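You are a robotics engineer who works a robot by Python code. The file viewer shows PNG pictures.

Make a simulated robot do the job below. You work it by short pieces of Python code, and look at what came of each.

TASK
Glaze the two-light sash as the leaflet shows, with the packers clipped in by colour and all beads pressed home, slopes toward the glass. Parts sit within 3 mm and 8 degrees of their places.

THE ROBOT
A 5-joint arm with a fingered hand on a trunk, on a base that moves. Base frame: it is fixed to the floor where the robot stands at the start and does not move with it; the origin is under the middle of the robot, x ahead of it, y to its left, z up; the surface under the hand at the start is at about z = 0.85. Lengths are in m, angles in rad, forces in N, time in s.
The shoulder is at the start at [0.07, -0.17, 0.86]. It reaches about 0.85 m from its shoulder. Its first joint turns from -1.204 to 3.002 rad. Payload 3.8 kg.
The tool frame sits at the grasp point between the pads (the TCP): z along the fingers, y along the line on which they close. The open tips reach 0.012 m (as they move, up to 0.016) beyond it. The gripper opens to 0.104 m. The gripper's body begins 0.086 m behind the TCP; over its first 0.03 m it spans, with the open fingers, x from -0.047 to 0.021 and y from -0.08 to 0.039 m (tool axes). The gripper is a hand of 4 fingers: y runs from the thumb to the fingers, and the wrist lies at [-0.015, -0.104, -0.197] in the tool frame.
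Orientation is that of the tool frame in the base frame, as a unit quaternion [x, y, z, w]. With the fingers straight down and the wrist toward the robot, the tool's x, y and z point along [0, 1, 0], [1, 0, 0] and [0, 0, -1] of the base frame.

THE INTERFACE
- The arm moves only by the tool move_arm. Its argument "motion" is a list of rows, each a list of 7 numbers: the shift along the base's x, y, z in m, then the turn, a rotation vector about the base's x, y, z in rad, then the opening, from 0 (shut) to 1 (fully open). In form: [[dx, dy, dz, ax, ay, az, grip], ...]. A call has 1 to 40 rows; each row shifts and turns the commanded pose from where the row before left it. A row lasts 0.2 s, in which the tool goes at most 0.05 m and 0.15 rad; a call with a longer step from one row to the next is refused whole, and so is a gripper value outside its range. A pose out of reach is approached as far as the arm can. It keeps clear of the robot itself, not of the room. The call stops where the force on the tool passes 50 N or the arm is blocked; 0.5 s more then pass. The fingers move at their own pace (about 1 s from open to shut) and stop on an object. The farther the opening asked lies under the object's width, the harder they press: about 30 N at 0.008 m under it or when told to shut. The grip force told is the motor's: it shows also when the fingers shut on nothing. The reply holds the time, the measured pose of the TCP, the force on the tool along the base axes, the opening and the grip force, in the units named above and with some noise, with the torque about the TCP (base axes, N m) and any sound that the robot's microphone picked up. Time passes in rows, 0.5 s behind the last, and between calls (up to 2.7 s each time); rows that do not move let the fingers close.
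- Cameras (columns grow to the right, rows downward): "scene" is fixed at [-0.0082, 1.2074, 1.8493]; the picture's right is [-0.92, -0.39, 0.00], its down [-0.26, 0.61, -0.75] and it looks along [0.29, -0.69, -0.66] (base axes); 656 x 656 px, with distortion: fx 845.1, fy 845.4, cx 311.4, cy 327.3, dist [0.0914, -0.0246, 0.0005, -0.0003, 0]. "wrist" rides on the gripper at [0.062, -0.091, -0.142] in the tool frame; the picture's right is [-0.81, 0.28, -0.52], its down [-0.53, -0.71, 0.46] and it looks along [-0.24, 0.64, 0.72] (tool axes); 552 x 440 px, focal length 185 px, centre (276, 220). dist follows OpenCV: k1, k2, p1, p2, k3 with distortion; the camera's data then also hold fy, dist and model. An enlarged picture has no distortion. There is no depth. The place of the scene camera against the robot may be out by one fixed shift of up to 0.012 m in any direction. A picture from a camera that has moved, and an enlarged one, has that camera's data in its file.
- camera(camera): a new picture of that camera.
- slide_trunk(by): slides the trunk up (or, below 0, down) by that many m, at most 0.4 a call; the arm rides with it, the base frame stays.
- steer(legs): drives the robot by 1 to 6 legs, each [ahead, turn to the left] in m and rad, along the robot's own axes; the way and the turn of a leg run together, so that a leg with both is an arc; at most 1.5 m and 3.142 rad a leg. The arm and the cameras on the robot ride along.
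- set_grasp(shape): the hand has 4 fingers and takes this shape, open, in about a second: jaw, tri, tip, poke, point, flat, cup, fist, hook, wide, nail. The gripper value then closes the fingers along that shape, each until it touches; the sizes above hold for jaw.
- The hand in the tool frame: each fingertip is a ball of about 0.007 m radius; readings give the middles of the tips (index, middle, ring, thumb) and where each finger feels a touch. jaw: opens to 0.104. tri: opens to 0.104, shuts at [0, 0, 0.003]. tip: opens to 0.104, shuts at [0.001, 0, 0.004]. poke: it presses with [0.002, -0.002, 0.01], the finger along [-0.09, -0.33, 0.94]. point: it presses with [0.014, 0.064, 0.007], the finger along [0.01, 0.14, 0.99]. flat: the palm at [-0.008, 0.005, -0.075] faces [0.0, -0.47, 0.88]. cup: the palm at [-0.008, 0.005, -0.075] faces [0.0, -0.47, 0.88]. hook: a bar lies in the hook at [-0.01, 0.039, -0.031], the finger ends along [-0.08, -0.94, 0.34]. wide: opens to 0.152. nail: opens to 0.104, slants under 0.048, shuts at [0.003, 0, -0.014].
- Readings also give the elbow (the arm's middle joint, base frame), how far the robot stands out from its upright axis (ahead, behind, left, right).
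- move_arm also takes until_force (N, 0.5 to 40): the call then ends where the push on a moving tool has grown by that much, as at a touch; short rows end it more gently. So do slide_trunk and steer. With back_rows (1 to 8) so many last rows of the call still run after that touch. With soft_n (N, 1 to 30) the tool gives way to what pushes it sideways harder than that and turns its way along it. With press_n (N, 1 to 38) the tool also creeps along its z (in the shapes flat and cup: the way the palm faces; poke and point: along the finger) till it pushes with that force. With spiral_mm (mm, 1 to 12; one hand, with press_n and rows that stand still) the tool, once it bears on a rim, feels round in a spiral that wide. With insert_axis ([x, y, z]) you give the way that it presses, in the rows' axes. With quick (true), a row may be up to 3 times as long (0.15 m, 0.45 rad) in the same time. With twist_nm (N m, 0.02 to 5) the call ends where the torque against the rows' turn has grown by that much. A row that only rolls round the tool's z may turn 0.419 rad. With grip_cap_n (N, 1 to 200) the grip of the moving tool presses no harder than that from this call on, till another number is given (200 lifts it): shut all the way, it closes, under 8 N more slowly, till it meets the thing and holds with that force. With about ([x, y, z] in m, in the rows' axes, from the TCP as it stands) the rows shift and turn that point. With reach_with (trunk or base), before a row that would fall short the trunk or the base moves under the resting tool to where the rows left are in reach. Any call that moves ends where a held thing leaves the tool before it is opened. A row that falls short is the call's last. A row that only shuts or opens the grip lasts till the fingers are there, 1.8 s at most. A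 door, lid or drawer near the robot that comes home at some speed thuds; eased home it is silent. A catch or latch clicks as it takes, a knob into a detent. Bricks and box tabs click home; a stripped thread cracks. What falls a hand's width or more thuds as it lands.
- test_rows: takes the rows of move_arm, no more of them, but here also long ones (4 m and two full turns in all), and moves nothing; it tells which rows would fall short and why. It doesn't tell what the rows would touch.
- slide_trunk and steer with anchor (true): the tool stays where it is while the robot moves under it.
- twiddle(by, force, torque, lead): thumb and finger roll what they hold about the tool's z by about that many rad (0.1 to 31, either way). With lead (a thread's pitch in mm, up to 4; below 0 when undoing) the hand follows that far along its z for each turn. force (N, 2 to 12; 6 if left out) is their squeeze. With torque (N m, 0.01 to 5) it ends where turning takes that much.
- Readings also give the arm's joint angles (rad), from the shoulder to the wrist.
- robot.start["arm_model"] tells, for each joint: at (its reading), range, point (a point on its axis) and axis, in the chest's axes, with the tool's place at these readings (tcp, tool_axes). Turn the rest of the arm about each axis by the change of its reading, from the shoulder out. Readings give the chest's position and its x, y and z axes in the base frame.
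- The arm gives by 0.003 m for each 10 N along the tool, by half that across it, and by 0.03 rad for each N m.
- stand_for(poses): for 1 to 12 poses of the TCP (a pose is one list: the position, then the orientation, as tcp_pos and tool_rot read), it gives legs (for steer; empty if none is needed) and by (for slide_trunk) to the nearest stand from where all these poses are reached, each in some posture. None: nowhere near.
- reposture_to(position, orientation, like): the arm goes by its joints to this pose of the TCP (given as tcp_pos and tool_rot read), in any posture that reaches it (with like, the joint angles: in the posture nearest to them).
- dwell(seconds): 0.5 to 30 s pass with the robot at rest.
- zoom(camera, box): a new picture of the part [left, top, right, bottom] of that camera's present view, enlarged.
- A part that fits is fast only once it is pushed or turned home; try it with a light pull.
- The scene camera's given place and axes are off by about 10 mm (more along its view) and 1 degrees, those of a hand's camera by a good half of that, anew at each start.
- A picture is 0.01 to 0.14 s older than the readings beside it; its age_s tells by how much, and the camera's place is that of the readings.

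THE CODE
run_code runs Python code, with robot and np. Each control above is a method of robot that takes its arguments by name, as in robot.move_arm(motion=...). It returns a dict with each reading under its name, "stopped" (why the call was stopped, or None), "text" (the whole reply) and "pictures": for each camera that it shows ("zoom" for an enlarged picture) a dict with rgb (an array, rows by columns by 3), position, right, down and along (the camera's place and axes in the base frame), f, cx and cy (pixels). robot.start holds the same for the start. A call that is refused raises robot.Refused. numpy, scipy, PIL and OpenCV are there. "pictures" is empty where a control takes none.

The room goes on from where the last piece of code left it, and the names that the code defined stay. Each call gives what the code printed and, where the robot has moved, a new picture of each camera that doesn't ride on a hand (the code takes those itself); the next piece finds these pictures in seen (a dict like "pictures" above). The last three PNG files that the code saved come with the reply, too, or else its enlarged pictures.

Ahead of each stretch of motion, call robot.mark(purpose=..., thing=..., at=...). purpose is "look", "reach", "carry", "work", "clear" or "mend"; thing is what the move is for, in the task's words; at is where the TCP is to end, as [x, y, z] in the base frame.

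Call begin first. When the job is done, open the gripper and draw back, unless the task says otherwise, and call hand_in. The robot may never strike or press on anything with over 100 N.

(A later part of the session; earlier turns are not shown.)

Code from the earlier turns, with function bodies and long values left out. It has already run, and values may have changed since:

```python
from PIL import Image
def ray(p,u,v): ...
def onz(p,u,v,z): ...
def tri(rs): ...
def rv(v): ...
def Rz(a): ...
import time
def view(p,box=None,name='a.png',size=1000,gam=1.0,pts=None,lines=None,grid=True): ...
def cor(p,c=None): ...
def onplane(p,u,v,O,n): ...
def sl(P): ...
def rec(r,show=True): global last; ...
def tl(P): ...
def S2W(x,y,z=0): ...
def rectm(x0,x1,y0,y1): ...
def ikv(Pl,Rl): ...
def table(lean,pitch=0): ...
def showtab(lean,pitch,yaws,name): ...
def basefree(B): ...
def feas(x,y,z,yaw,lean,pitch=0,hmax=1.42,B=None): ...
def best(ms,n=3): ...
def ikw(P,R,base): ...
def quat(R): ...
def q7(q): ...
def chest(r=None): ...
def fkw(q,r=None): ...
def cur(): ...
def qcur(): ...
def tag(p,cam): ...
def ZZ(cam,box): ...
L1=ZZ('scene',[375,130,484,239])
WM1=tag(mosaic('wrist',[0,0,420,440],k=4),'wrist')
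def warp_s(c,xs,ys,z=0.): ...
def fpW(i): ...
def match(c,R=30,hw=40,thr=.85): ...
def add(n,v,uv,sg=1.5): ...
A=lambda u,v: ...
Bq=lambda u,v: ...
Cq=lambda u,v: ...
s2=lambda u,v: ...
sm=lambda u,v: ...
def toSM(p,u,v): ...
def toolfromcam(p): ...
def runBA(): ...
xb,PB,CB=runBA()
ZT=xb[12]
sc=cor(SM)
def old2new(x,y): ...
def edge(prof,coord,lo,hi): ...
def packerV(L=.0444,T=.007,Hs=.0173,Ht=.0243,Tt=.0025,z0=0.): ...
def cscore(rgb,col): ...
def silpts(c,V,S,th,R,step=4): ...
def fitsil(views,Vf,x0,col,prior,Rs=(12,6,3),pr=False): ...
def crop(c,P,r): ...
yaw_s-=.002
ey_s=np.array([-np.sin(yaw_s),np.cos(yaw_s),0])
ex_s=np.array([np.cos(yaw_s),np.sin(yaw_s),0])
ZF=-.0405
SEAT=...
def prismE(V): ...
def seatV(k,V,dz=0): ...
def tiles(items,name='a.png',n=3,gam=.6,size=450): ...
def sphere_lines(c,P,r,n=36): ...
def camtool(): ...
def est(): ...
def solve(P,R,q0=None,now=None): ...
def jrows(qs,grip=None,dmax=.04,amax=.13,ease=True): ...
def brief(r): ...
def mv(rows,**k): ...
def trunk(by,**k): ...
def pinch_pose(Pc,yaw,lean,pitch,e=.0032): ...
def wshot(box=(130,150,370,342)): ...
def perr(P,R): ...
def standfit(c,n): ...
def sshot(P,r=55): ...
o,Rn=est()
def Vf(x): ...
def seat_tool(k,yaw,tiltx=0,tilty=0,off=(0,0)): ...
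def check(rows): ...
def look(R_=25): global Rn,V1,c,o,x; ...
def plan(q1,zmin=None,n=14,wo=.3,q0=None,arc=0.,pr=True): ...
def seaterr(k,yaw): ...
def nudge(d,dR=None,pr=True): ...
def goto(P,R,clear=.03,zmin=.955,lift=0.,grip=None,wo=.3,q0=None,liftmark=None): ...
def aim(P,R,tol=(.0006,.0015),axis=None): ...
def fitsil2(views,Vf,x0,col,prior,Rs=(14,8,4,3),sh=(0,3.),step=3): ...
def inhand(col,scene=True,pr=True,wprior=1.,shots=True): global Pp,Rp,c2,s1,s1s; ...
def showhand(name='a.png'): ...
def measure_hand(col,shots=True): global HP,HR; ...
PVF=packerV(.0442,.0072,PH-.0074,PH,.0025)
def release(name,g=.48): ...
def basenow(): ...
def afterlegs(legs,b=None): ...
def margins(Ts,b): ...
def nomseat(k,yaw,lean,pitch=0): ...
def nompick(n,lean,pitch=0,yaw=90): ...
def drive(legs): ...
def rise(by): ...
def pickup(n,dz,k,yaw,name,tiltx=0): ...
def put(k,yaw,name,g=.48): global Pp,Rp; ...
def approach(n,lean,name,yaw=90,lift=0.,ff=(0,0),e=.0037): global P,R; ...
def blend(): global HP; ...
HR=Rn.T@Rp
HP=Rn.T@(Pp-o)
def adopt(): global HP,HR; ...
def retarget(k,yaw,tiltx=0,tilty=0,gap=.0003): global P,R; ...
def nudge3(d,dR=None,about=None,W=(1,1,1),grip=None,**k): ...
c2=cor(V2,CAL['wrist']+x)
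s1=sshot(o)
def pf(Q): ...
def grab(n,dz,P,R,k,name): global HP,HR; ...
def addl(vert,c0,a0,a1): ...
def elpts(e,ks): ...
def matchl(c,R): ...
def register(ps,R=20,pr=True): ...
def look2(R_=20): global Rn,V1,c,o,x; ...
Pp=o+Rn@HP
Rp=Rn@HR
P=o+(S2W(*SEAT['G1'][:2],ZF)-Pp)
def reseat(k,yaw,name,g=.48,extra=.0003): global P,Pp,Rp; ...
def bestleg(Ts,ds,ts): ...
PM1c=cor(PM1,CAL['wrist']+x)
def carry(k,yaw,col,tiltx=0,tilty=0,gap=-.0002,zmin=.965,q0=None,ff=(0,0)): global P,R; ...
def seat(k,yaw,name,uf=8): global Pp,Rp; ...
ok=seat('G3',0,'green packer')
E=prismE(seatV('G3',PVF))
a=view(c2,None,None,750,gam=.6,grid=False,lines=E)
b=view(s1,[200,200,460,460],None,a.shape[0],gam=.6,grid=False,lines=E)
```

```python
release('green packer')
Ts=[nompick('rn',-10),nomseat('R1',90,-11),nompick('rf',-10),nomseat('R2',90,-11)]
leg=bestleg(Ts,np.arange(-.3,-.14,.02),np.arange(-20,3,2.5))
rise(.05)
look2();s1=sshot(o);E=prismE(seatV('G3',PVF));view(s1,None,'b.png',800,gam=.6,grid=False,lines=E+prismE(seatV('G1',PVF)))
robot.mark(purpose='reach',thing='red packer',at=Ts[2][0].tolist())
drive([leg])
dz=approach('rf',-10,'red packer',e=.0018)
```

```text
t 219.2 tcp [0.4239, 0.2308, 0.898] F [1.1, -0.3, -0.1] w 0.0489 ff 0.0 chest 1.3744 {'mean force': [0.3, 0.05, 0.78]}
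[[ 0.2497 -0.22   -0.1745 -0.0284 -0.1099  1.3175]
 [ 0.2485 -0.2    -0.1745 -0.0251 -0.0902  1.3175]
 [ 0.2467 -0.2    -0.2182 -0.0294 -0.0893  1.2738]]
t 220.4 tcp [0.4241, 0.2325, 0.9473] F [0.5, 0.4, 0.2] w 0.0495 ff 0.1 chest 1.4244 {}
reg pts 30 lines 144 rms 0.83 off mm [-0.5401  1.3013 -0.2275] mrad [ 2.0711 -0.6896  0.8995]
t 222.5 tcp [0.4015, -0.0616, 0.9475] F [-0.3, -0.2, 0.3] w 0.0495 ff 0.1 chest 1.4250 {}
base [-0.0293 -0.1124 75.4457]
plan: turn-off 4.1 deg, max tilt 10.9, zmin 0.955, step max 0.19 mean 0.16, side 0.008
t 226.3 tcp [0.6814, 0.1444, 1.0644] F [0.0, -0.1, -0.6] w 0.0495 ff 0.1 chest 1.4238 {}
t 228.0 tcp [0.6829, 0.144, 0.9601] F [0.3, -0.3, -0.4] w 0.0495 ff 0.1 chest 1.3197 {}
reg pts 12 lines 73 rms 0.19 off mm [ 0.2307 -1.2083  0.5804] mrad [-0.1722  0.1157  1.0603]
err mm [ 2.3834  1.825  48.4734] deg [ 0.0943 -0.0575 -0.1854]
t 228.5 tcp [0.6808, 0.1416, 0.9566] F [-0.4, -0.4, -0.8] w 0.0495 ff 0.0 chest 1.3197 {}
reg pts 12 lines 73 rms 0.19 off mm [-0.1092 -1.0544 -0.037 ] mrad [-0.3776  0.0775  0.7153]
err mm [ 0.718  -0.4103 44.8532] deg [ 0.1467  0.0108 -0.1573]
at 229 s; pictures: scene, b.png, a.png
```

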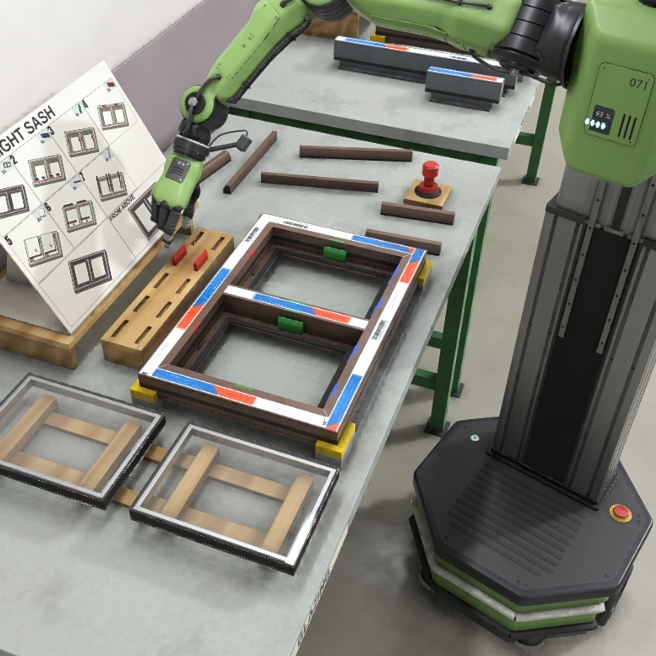

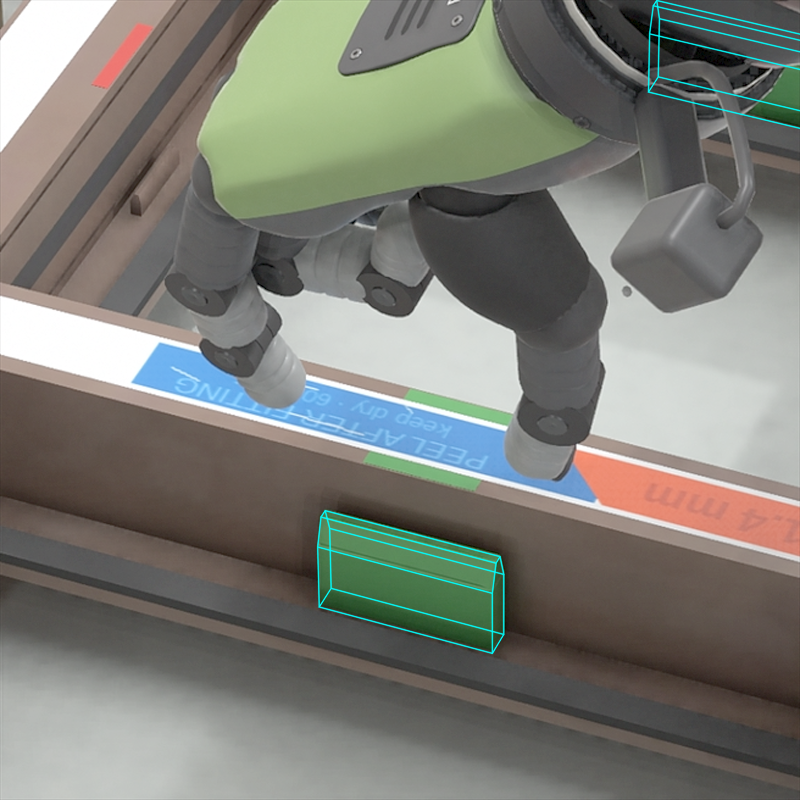

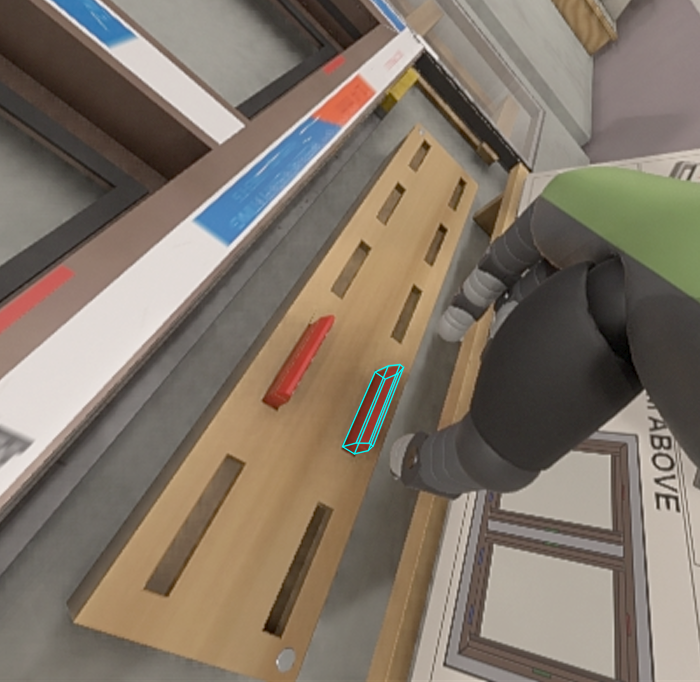

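```python
pickup('rf',dz,'R2',90,'red packer')
carry('R2',90,'r',tilty=-1.5,gap=-.0004)
```

```text
t 231.8 tcp [0.6813, 0.1413, 0.912] F [0.6, -0.3, -0.6] w 0.0495 ff 0.0 chest 1.2757 {}
t 232.7 tcp [0.6811, 0.141, 0.9117] F [0.7, -0.6, -0.4] w 0.0395 ff 12.1 chest 1.2757 {'mean force': [-0.13, 0.07, 0.18], 'touch': [[0.0003, 0.0216, 0.0038], None, None, [0.0002, -0.023, 0.0027]]}
[-0.8821  2.2727  1.5629  0.0445  1.9527] -0.09133371980853315
t 233.9 tcp [0.6804, 0.1414, 0.9614] F [0.2, 0.5, 0.2] w 0.0391 ff 12.1 chest 1.3245 {'touch': [[0.0003, 0.0213, 0.0037], None, None, [0.0002, -0.0226, 0.0029]]}
reg pts 12 lines 74 rms 0.20 off mm [-0.0516 -0.1448 -0.2375] mrad [-0.0735  0.0769  1.4979]
in hand change mm [ 0.0298  0.6944 -1.0015] deg [ 0.4921 -0.5892  1.1833] [139, 77] shift px [ 4.1169 -2.3147]
ball offset from the mid-plane, height: [-2.0622 -1.3456 18.5008] packer tilt [ 0.5951 -0.6621  1.4484]
plan: turn-off 1.3 deg, max tilt 10.8, zmin 0.965, step max 0.04 mean 0.04, side 0.003
t 235.9 tcp [0.5413, 0.321, 1.0292] F [0.4, -0.1, 0.1] w 0.0379 ff 11.7 chest 1.3265 {'touch': [[0.0, 0.0208, 0.0037], None, None, [0.0009, -0.0232, 0.0026]]}
t 237.4 tcp [0.5416, 0.3205, 0.9498] F [0.3, -0.3, -0.2] w 0.0379 ff 12.1 chest 1.2420 {'touch': [[0.0008, 0.0211, 0.0035], None, None, [0.0004, -0.0233, 0.0025]]}
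reg pts 16 lines 115 rms 0.21 off mm [ 0.0113 -0.4835 -1.0304] mrad [-0.029   0.902   1.1183]
in hand change mm [-0.1853  0.0855 -0.1228] deg [-0.6994 -0.188  -1.178 ] [128, 78] shift px [ 0.7457 -2.5455]
packer vs seat (sash frame) mm [-0.7227  0.6538 49.1802] deg [-0.7521 -1.3175 -0.9959]
turn given up (deg) [-0.1893 -0.1327 -0.1278]
t 238.1 tcp [0.543, 0.3195, 0.9496] F [-0.7, 0.8, 0.6] w 0.0379 ff 11.9 chest 1.2465 {'touch': [[0.0007, 0.0205, 0.0042], None, None, [0.0011, -0.024, 0.003]]}
reg pts 16 lines 116 rms 0.18 off mm [-1.827   0.2257  0.5672] mrad [0.9815 1.1682 1.4468]
in hand change mm [ 0.0614  0.1873 -0.1125] deg [-0.2598 -0.004  -0.2411] [129, 68] shift px [ 1.5865 -4.2474]
packer vs seat (sash frame) mm [ 0.4222  0.016  49.782 ] deg [-1.2481 -1.9707 -1.2136]
at 238 s; pictures: scene, a.png, b.png
```

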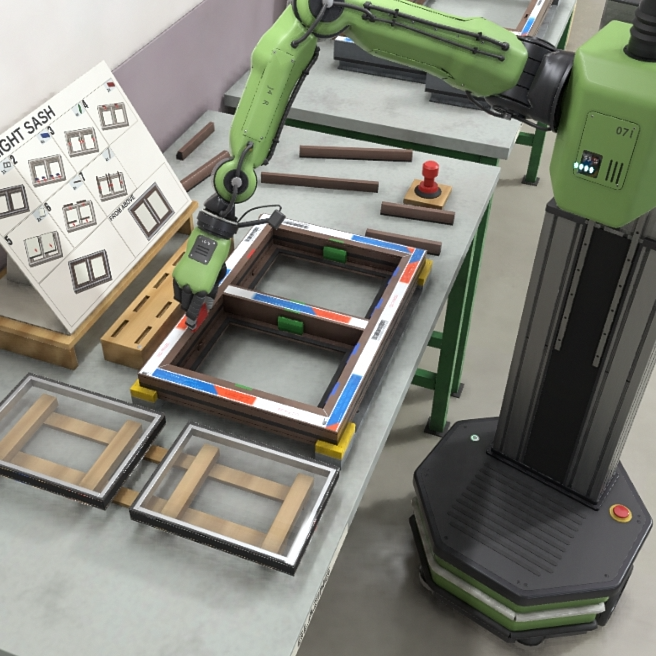

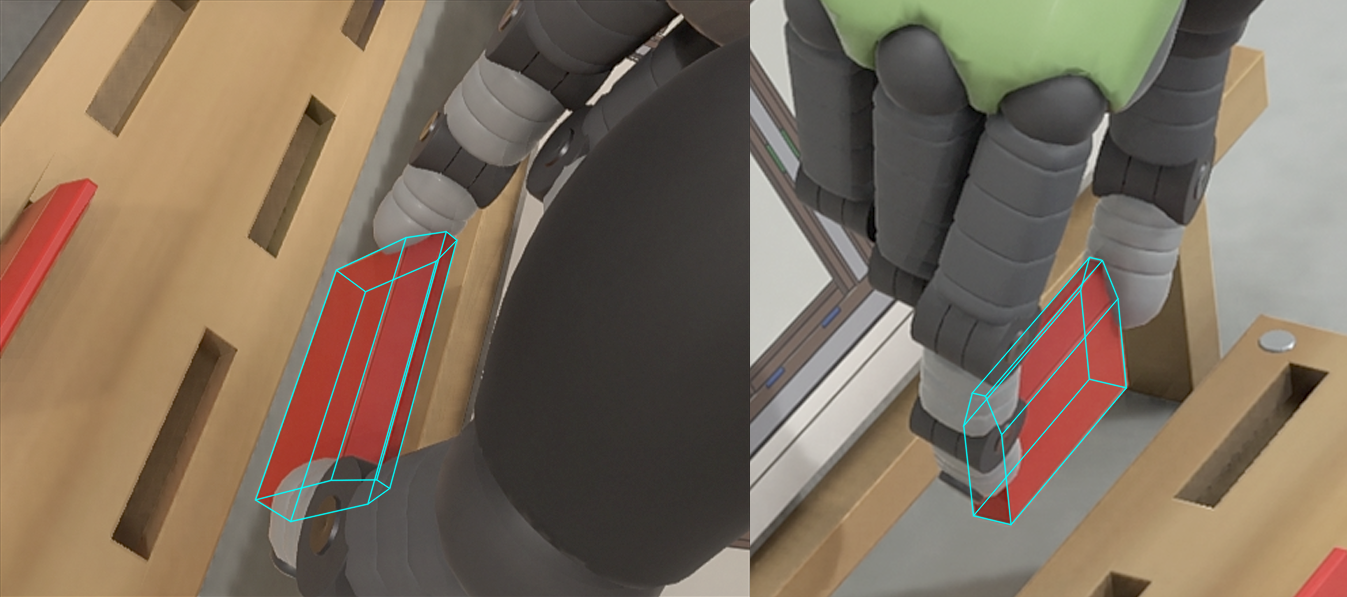

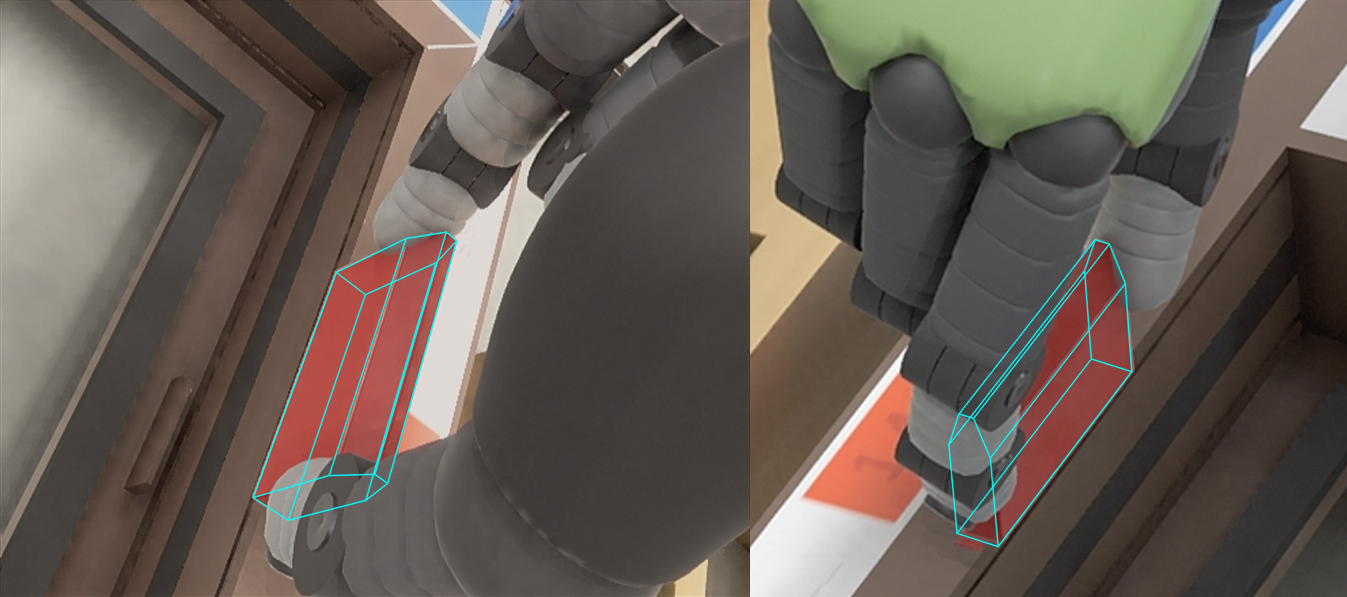

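```python
def put(k,yaw,name,g=.48):
    global Pp,Rp
    Pp=o+Rn@HP;Rp=Rn@HR;e=seaterr(k,yaw)
    assert np.abs(e[:2]).max()<.0016
    ok=seat(k,yaw,name,6);print('snapped' if ok else 'NO SNAP')
    if ok: release(name,g);V2=ZZ('wrist',[215,195,340,295]);view(V2,None,'a.png',700,gam=.6,grid=False)
    else: inhand(name[0],wprior=3);seaterr(k,yaw);showhand('b.png')
    return ok
ok=put('R2',90,'red packer')
if ok: dz=approach('rn',-10,'red packer',lift=.055,e=.0016)
```

```text
packer vs seat (sash frame) mm [ 0.4222  0.016  49.782 ] deg [-1.2481 -1.9707 -1.2136]
t 240.3 tcp [0.5433, 0.32, 0.9287] F [1.5, 0.1, 0.0] w 0.0385 ff 12.3 chest 1.2236 {'stopped': 'the force on the tool changed by as much as was asked; the commanded pose is now the measured one', 'touch': [[0.001, 0.0208, 0.0037], None, None, [0.0008, -0.0229, 0.0032]]}
reg pts 16 lines 100 rms 0.45 off mm [-2.769  -0.0597 -0.0786] mrad [0.2173 1.6515 1.4431]
packer vs seat (sash frame) mm [ 0.9722  0.0002 28.2542] deg [-1.2062 -1.9345 -1.1715]
NO SNAP
in hand change mm [-0.2512 -0.18   -0.0906] deg [0.9834 0.5201 0.0011] [137, 72] shift px [ 2.522 -3.75 ]
packer vs seat (sash frame) mm [ 0.5615  0.1361 28.1551] deg [-0.2177 -1.4244 -1.1591]
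at 240 s; pictures: scene, a.png, b.png
```

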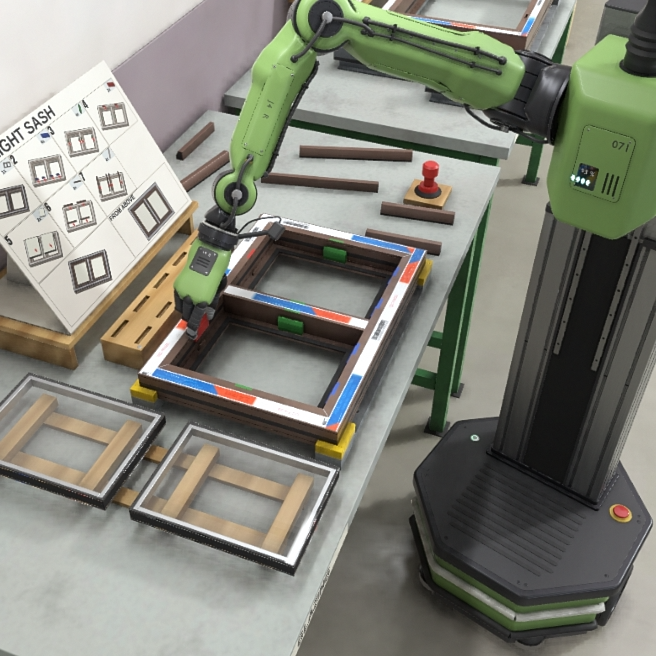

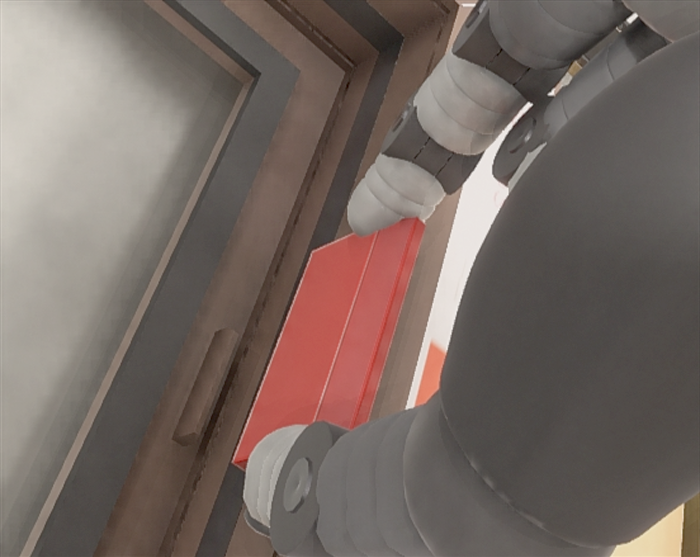

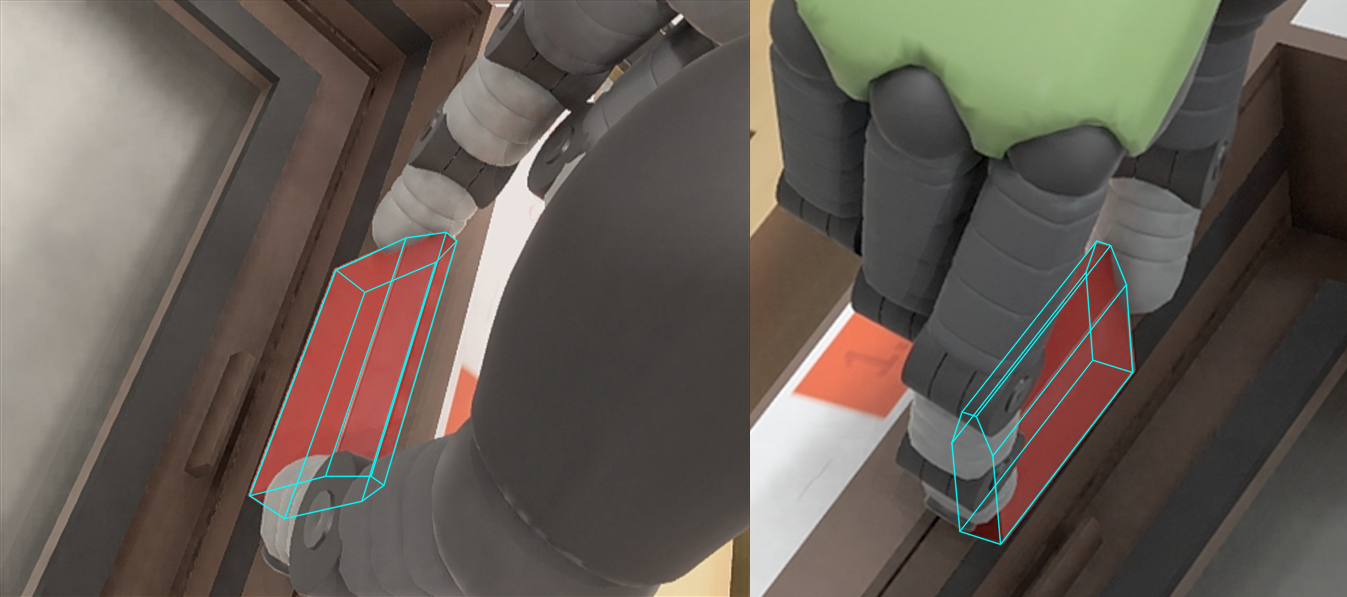

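```python
robot.mark(purpose='mend',thing='red packer',at=P.tolist())
adopt();nudge3(-ex_s*.0007+[0,0,.0005],dR=rv(ey_s*np.radians(-1.)+[0,0,np.radians(.8)]),about=HP,W=(1,3,1))
look2();inhand('r');adopt();e=seaterr('R2',90);P=o+(S2W(*SEAT['R2'][:2],ZF)-Pp)
ok=put('R2',90,'red packer')
```

```text
turn given up (deg) [0.1786 0.0124 0.1168]
t 241.0 tcp [0.5436, 0.3197, 0.9294] F [0.6, 0.1, 0.2] w 0.0385 ff 12.5 chest 1.2235 {'touch': [[0.0012, 0.0217, 0.0039], None, None, [0.002, -0.023, 0.0031]]}
reg pts 16 lines 103 rms 0.46 off mm [-0.8968 -0.0411 -0.2698] mrad [0.7807 1.0091 0.7133]
in hand change mm [-0.0954 -0.0686  0.1935] deg [-0.4568  0.0457 -0.3186] [137, 62] shift px [ 2.6375 -4.2092]
packer vs seat (sash frame) mm [ 0.3922 -0.7608 28.7819] deg [-0.3976 -2.3769 -0.6244]
packer vs seat (sash frame) mm [ 0.3922 -0.7608 28.7819] deg [-0.3976 -2.3769 -0.6244]
t 243.4 tcp [0.5433, 0.3197, 0.8984] F [1.8, 1.6, 3.5] w 0.0385 ff 12.3 chest 1.1944 {'touch': [[-0.0001, 0.0211, 0.0037], None, None, [0.0004, -0.0229, 0.0033]], 'heard': 'snap'}
reg pts 8 lines 66 rms 0.21 off mm [-1.6257 -0.0095 -0.0751] mrad [ 0.7519  1.1117 -0.3894]
packer vs seat (sash frame) mm [ 0.4697  0.21   -1.0593] deg [-0.5458 -2.6074 -0.7983]
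snapped
t 245.1 tcp [0.5433, 0.3196, 0.8981] F [-1.3, 1.0, -0.5] w 0.0478 ff 0.2 chest 1.1943 {'mean force': [-0.13, 0.18, 0.74], 'touch': [[-0.0065, 0.0317, 0.0086], None, None, None]}
at 245 s; pictures: scene, a.png
```

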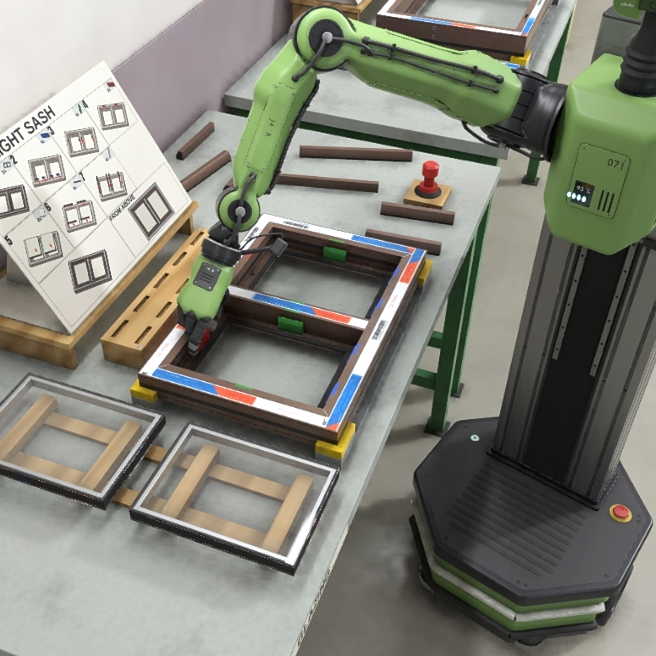

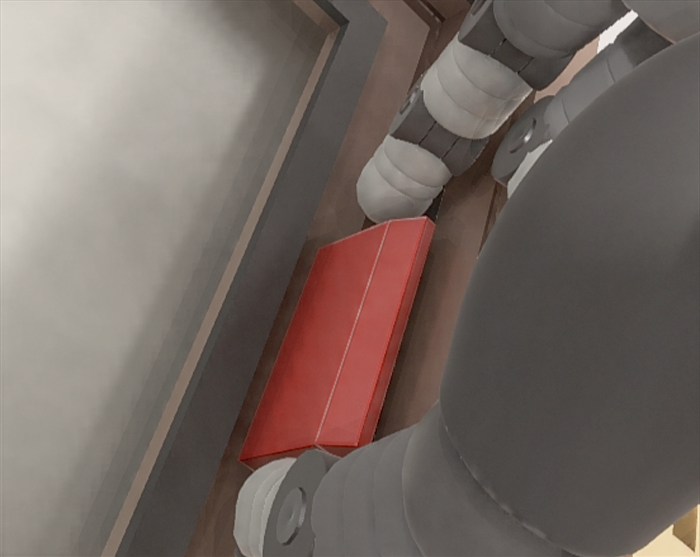

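```python
dz=approach('rn',-10,'red packer',lift=.055,e=.0016,ff=(-.0005,0))
pickup('rn',dz,'R1',90,'red packer')
carry('R1',90,'r',tilty=-2,gap=0)
```

```text
t 247.3 tcp [0.5449, 0.3189, 1.041] F [-0.1, -0.2, -0.1] w 0.0495 ff 0.1 chest 1.3380 {}
plan: turn-off 1.4 deg, max tilt 12.1, zmin 0.941, step max 0.05 mean 0.04, side 0.011
t 249.4 tcp [0.6377, 0.1398, 0.9413] F [0.8, -0.1, -0.2] w 0.0495 ff 0.0 chest 1.3381 {}
reg pts 12 lines 82 rms 0.18 off mm [-0.2738 -1.5278 -0.0818] mrad [-0.8464 -0.1937  1.8234]
err mm [ 0.5002 -1.3517 29.4248] deg [-0.0935  0.02    0.0616]
t 251.7 tcp [0.6368, 0.1417, 0.9116] F [0.3, 0.7, -0.2] w 0.0495 ff 0.1 chest 1.3085 {}
t 252.9 tcp [0.6365, 0.1416, 0.9116] F [0.3, 0.7, -0.6] w 0.0378 ff 11.7 chest 1.3088 {'mean force': [-0.01, 0.3, -0.01], 'touch': [[-0.0005, 0.0209, 0.0039], None, None, [0.0007, -0.0227, 0.0037]]}
[-0.9052  1.4965  1.661  -0.0623  1.1769] 0.05030335322057923
t 254.7 tcp [0.6373, 0.1396, 1.0139] F [-0.2, 0.0, 0.4] w 0.0377 ff 12.4 chest 1.4119 {'touch': [[-0.0001, 0.0205, 0.0038], None, None, [-0.0002, -0.023, 0.0034]]}
reg pts 16 lines 92 rms 0.18 off mm [-0.5908 -0.521  -0.903 ] mrad [-0.7559 -0.3616  2.0757]
in hand change mm [ 1.0576  0.7221 -0.9131] deg [ 1.2917 -0.9061  0.6449] [136, 74] shift px [ 4.1963 -4.3868]
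ball offset from the mid-plane, height: [-2.8742 -1.3674 18.453 ] packer tilt [ 1.1137 -0.9052  0.6572]
plan: turn-off 1.8 deg, max tilt 11.8, zmin 0.951, step max 0.03 mean 0.03, side 0.018
t 256.4 tcp [0.5454, 0.1011, 0.9528] F [-0.2, 0.2, -0.3] w 0.0377 ff 12.0 chest 1.4119 {'touch': [[0.0001, 0.0212, 0.0039], None, None, [-0.0002, -0.0227, 0.003]]}
reg pts 33 lines 176 rms 0.21 off mm [-1.4749 -0.15    0.5693] mrad [1.962  0.511  1.8634]
in hand change mm [-0.1581 -0.1259  0.2454] deg [-0.4642 -0.0276 -0.1128] [136, 52] shift px [ 3.765  -3.9017]
packer vs seat (sash frame) mm [ 0.6716  0.8181 52.1348] deg [-0.0276 -1.7794  0.0129]
at 256 s; pictures: scene, a.png, b.png
```

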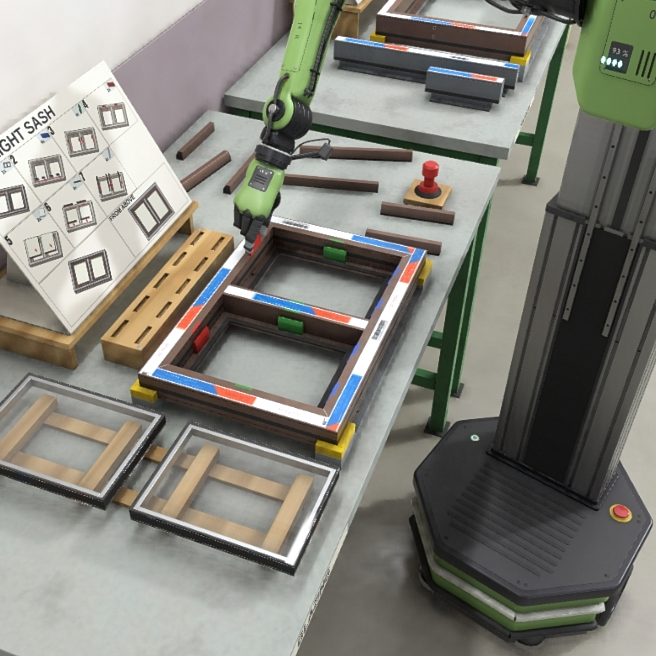

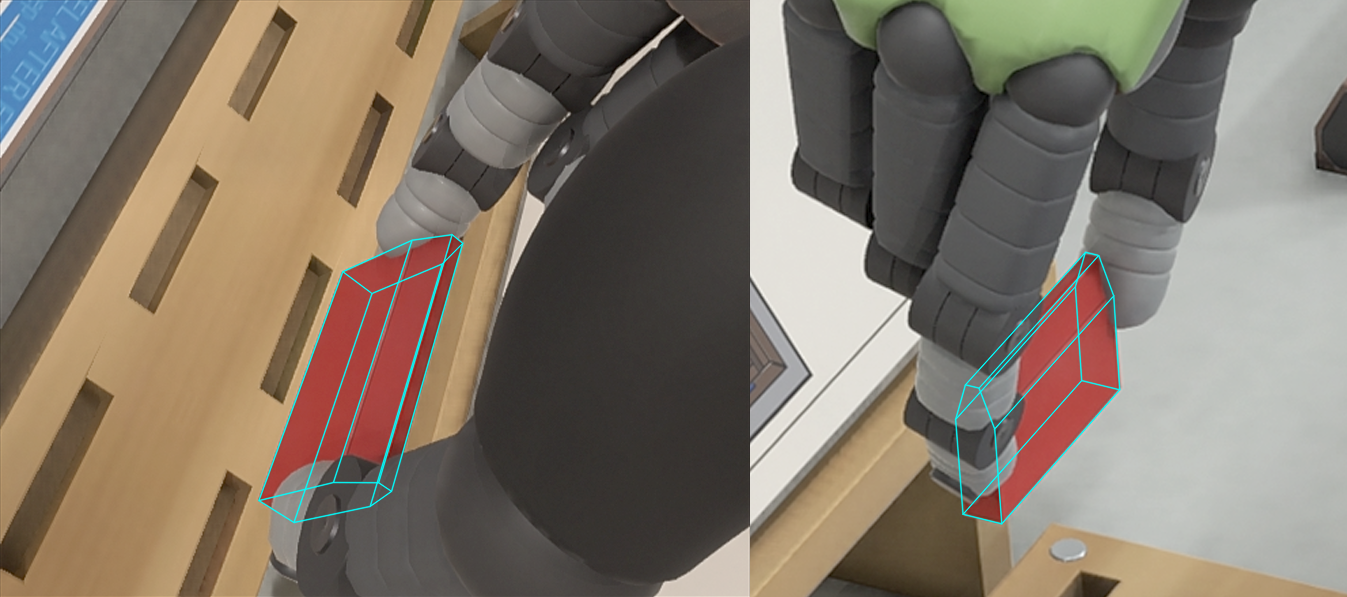

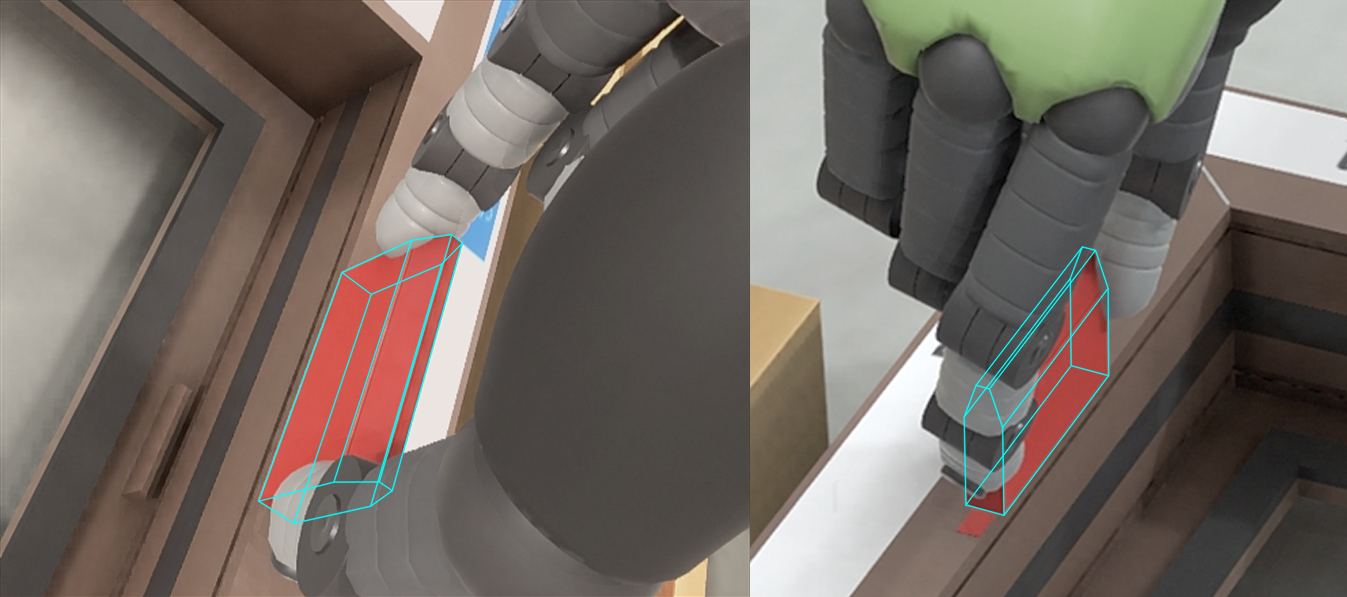

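```python
ok=put('R1',90,'red packer')
```

```text
packer vs seat (sash frame) mm [ 0.6716  0.8181 52.1348] deg [-0.0276 -1.7794  0.0129]
t 260.7 tcp [0.5461, 0.1017, 0.899] F [0.1, -2.4, 3.3] w 0.0374 ff 12.0 chest 1.3577 {'stopped': 'the force on the tool changed by as much as was asked; the commanded pose is now the measured one', 'touch': [[-0.0005, 0.0211, 0.0043], None, None, [-0.0002, -0.024, 0.0033]], 'heard': 'snap'}
reg pts 14 lines 107 rms 0.24 off mm [-1.6278 -1.8164  0.116 ] mrad [ 0.301   0.5194 -1.2411]
packer vs seat (sash frame) mm [ 0.9766  0.9343 -1.1597] deg [-0.0767 -1.8811 -0.0942]
snapped
t 262.0 tcp [0.5463, 0.1012, 0.8973] F [-0.2, 0.0, 0.8] w 0.0517 ff 0.0 chest 1.3577 {'mean force': [-0.41, -0.25, 1.49], 'touch': [[-0.0056, 0.0331, 0.0061], None, None, None]}
at 262 s; pictures: scene, a.png
```

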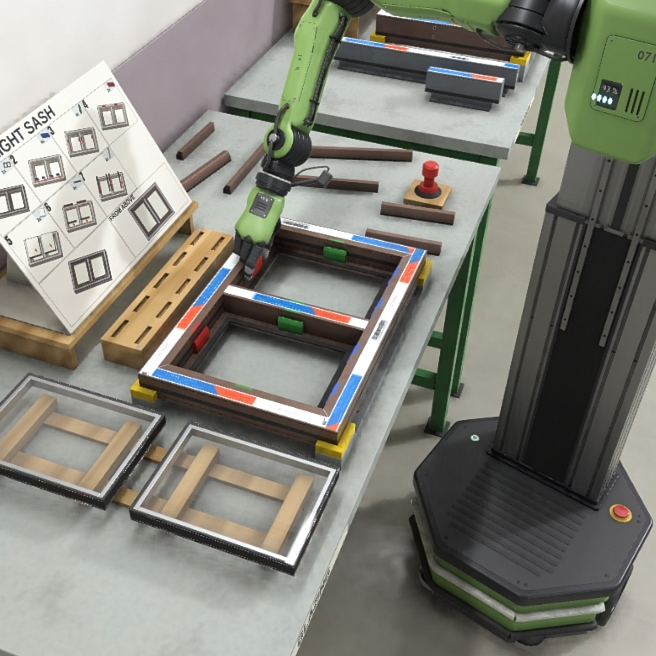

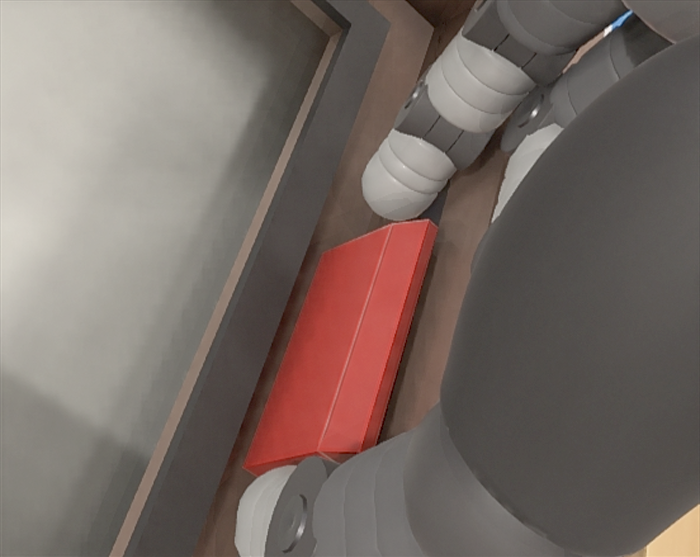

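```python
L1['cam']='scene';l1=cor(L1);w1=CB['W1'];g=lambda u,v:(180+u/2.5,100+v/2.5);k1=WM1['rgb'].shape[0]/1300
Kt,e=tri([ray(l1,*g(391,257)),ray(w1,154*k1,469*k1)]);print('knob top',Kt,e)
Bc,e=tri([ray(l1,*g(712,597)),ray(w1,203*k1,659*k1)]);print('block corner',Bc,e)
print([onz(l1,*g(*uv),Bc[2]) for uv in [(148,482),(712,597),(560,897),(346,665)]])
def ring(C,r,n=32):
    Q=[np.array(C)+r*np.array([np.cos(t),np.sin(t),0]) for t in np.linspace(0,2*np.pi,n+1)];return list(zip(Q[:-1:2],Q[1::2]))
LIFT=[(0,.030),(.008,.0215),(.018,.0195),(.018,.0115),(.042,.0115),(.046,.0175),(.069,.0175),(.074,.0135)]
LC=np.array([Kt[0],Kt[1],Bc[2]])
def liftlines(C,Rm=np.eye(3)): return [(C+Rm@a,C+Rm@b) for z,r in LIFT for a,b in ring([0,0,z],r)]
view(l1,[180,100,500,500],'a.png',900,gam=.8,grid=False,lines=liftlines(LC))
view(w1,[0,550,500,950],'b.png',1000,gam=.8,grid=False,lines=liftlines(LC))
view(sc,[0,2150,2100,3500],'c.png',1400,gam=.8,grid=False)
```

```text
knob top [ 0.3371 -0.3171  0.9289] [np.float64(0.00020520566523699624), np.float64(0.0002052056652368879)]
block corner [ 0.2945 -0.3593  0.8601] [np.float64(0.00030662354716302215), np.float64(0.00030662354716294257)]
[array([ 0.3783, -0.3575,  0.8601]), array([ 0.2942, -0.3591,  0.8601]), array([ 0.2931, -0.2748,  0.8601]), array([ 0.3377, -0.321 ,  0.8601])]
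at 262 s; pictures: a.png, b.png, c.png
```

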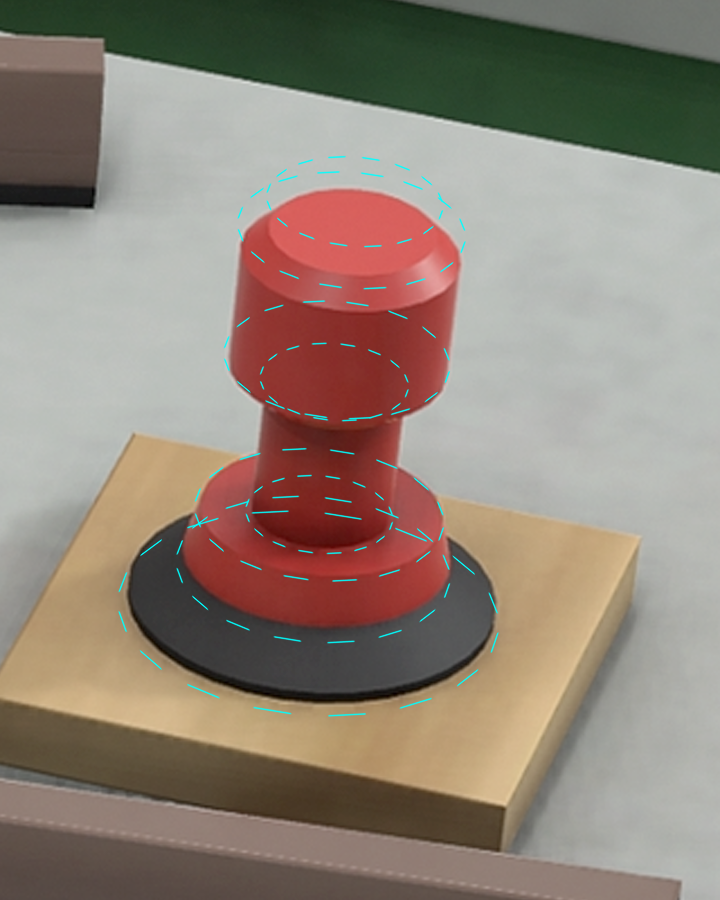

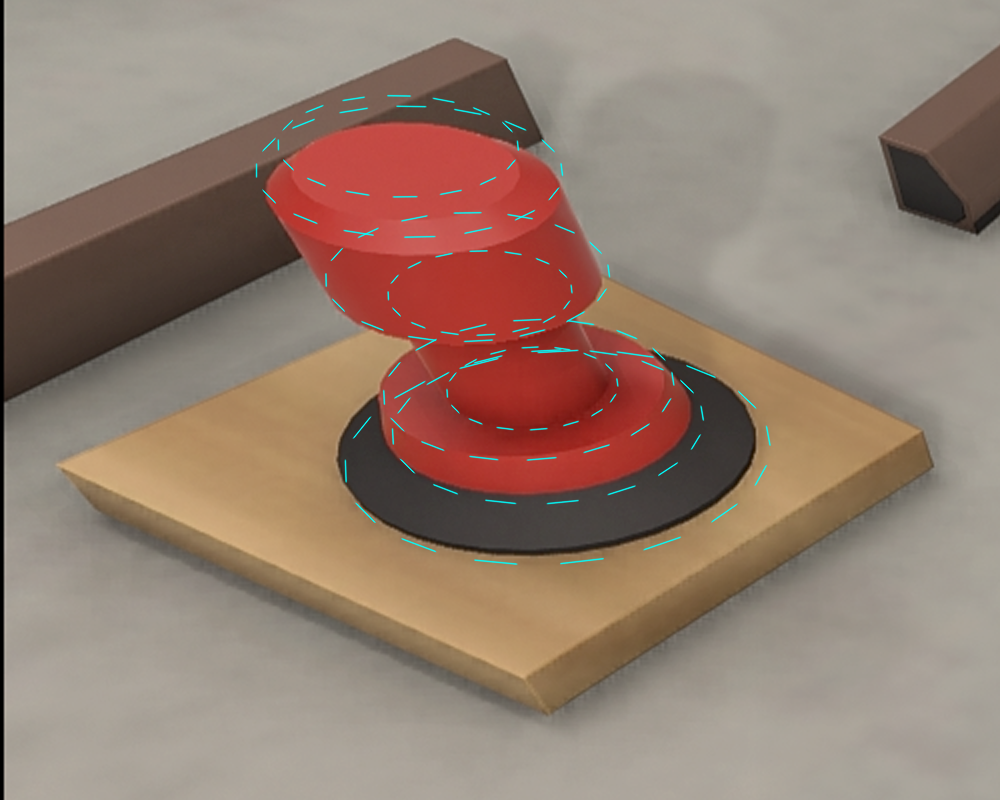

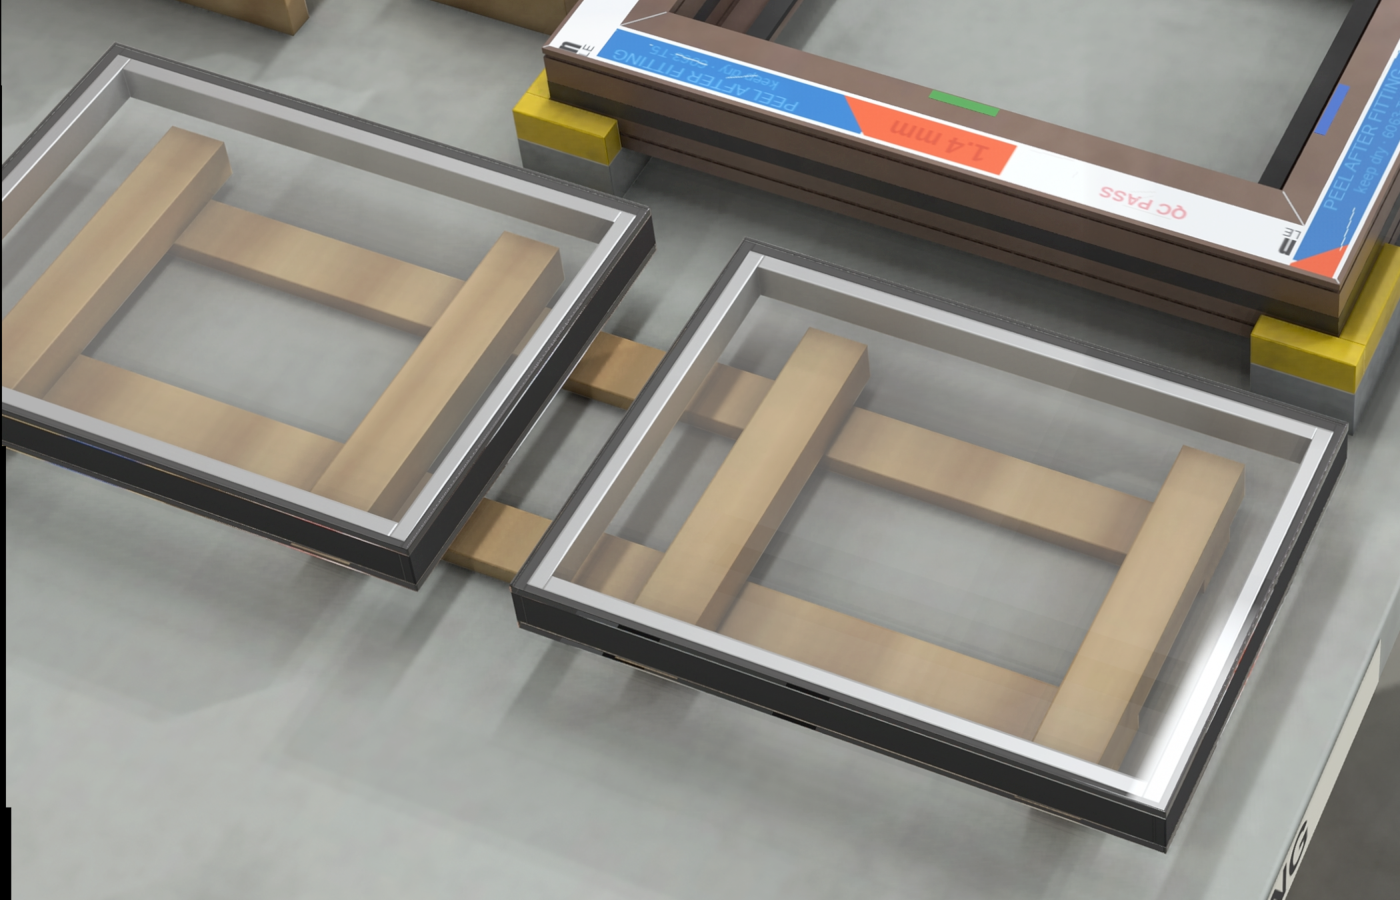

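```python
LIFT=[(0.001,.0293),(.010,.0210),(.019,.019),(.019,.0112),(.042,.0112),(.045,.017),(.065,.017),(.069,.013)]
LC=np.array([.3370,-.3176,.8601])
g=lambda u,v:(u*1.5,2150+v*1.5);k=PM1c['rgb'].shape[0]/1200
for a,b in [((748,238),(390,596)),((511,587),(563,451)),((1168,812),(133,212)),((651,207),(486,648)),((410,546),(630,488)),((518,626),(555,487))]:
    Q,e=tri([ray(sc,*g(*a)),ray(PM1c,b[0]*k,b[1]*k)]);print(Q,sl(Q),np.round(e[0]*2e3,2))
```

```text
[0.4722 0.4945 0.8994] [-0.075   0.4896 -0.0186] 1.2
[0.4701 0.6655 0.8987] [-0.0746  0.6606 -0.0194] 0.4
[0.2297 0.6618 0.8998] [-0.315   0.6605 -0.0183] 1.36
[0.5138 0.4942 0.899 ] [-0.0334  0.4887 -0.0191] 1.04
[0.5108 0.6644 0.8995] [-0.0339  0.6589 -0.0186] 0.58
[0.47   0.6662 0.8777] [-0.0747  0.6613 -0.0404] 0.08
at 262 s; pictures: none, as the robot has not moved
```

```python
ZP=.8992
for uv in [(748,238),(1348,425),(1168,812),(511,587),(116,43),(651,207),(410,546)]: print(sl(onz(sc,*g(*uv),ZP)))
print('thickness',onplane(sc,*g(1166,853),onz(sc,*g(1168,812),ZP),ey_s)[2]-ZP,onplane(sc,*g(417,590),onz(sc,*g(410,546),ZP),ey_s)[2]-ZP)
PL,PW,PT_=.240,.171,.0215
def boxV(L,W,H): return np.array([[x_,y_,z_] for y_ in (-W/2,W/2) for x_,z_ in [(-L/2,-H),(L/2,-H),(L/2,0),(-L/2,0)]])
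PANE={'n':S2W(-.1950,.5748,ZP-ZT),'f':S2W(.0865,.5740,ZP-ZT)}
E=sum([prismE(PANE[k_]+boxV(PL,PW,PT_)@Rz(yaw_s).T) for k_ in PANE],[])
view(sc,[0,2150,2100,3500],'a.png',1400,gam=.8,grid=False,lines=E);view(PM1c,[0,150,1100,900],'b.png',1200,gam=.8,grid=False,lines=E)
t=time.time();table(0);print(time.time()-t);showtab(0,0,[-90,-60,-45,-30,-15,0,15,30,45,60,75,90],'c.png')
```

```text
[-0.0754  0.4891 -0.0189]
[-0.3149  0.4898 -0.0189]
[-0.3153  0.6597 -0.0189]
[-0.075   0.6608 -0.0189]
[ 0.206   0.4892 -0.0189]
[-0.034   0.4886 -0.0189]
[-0.0341  0.6587 -0.0189]
thickness -0.024029754019533778 -0.025632037281170694
14.804791450500488
at 262 s; pictures: a.png, b.png, c.png
```

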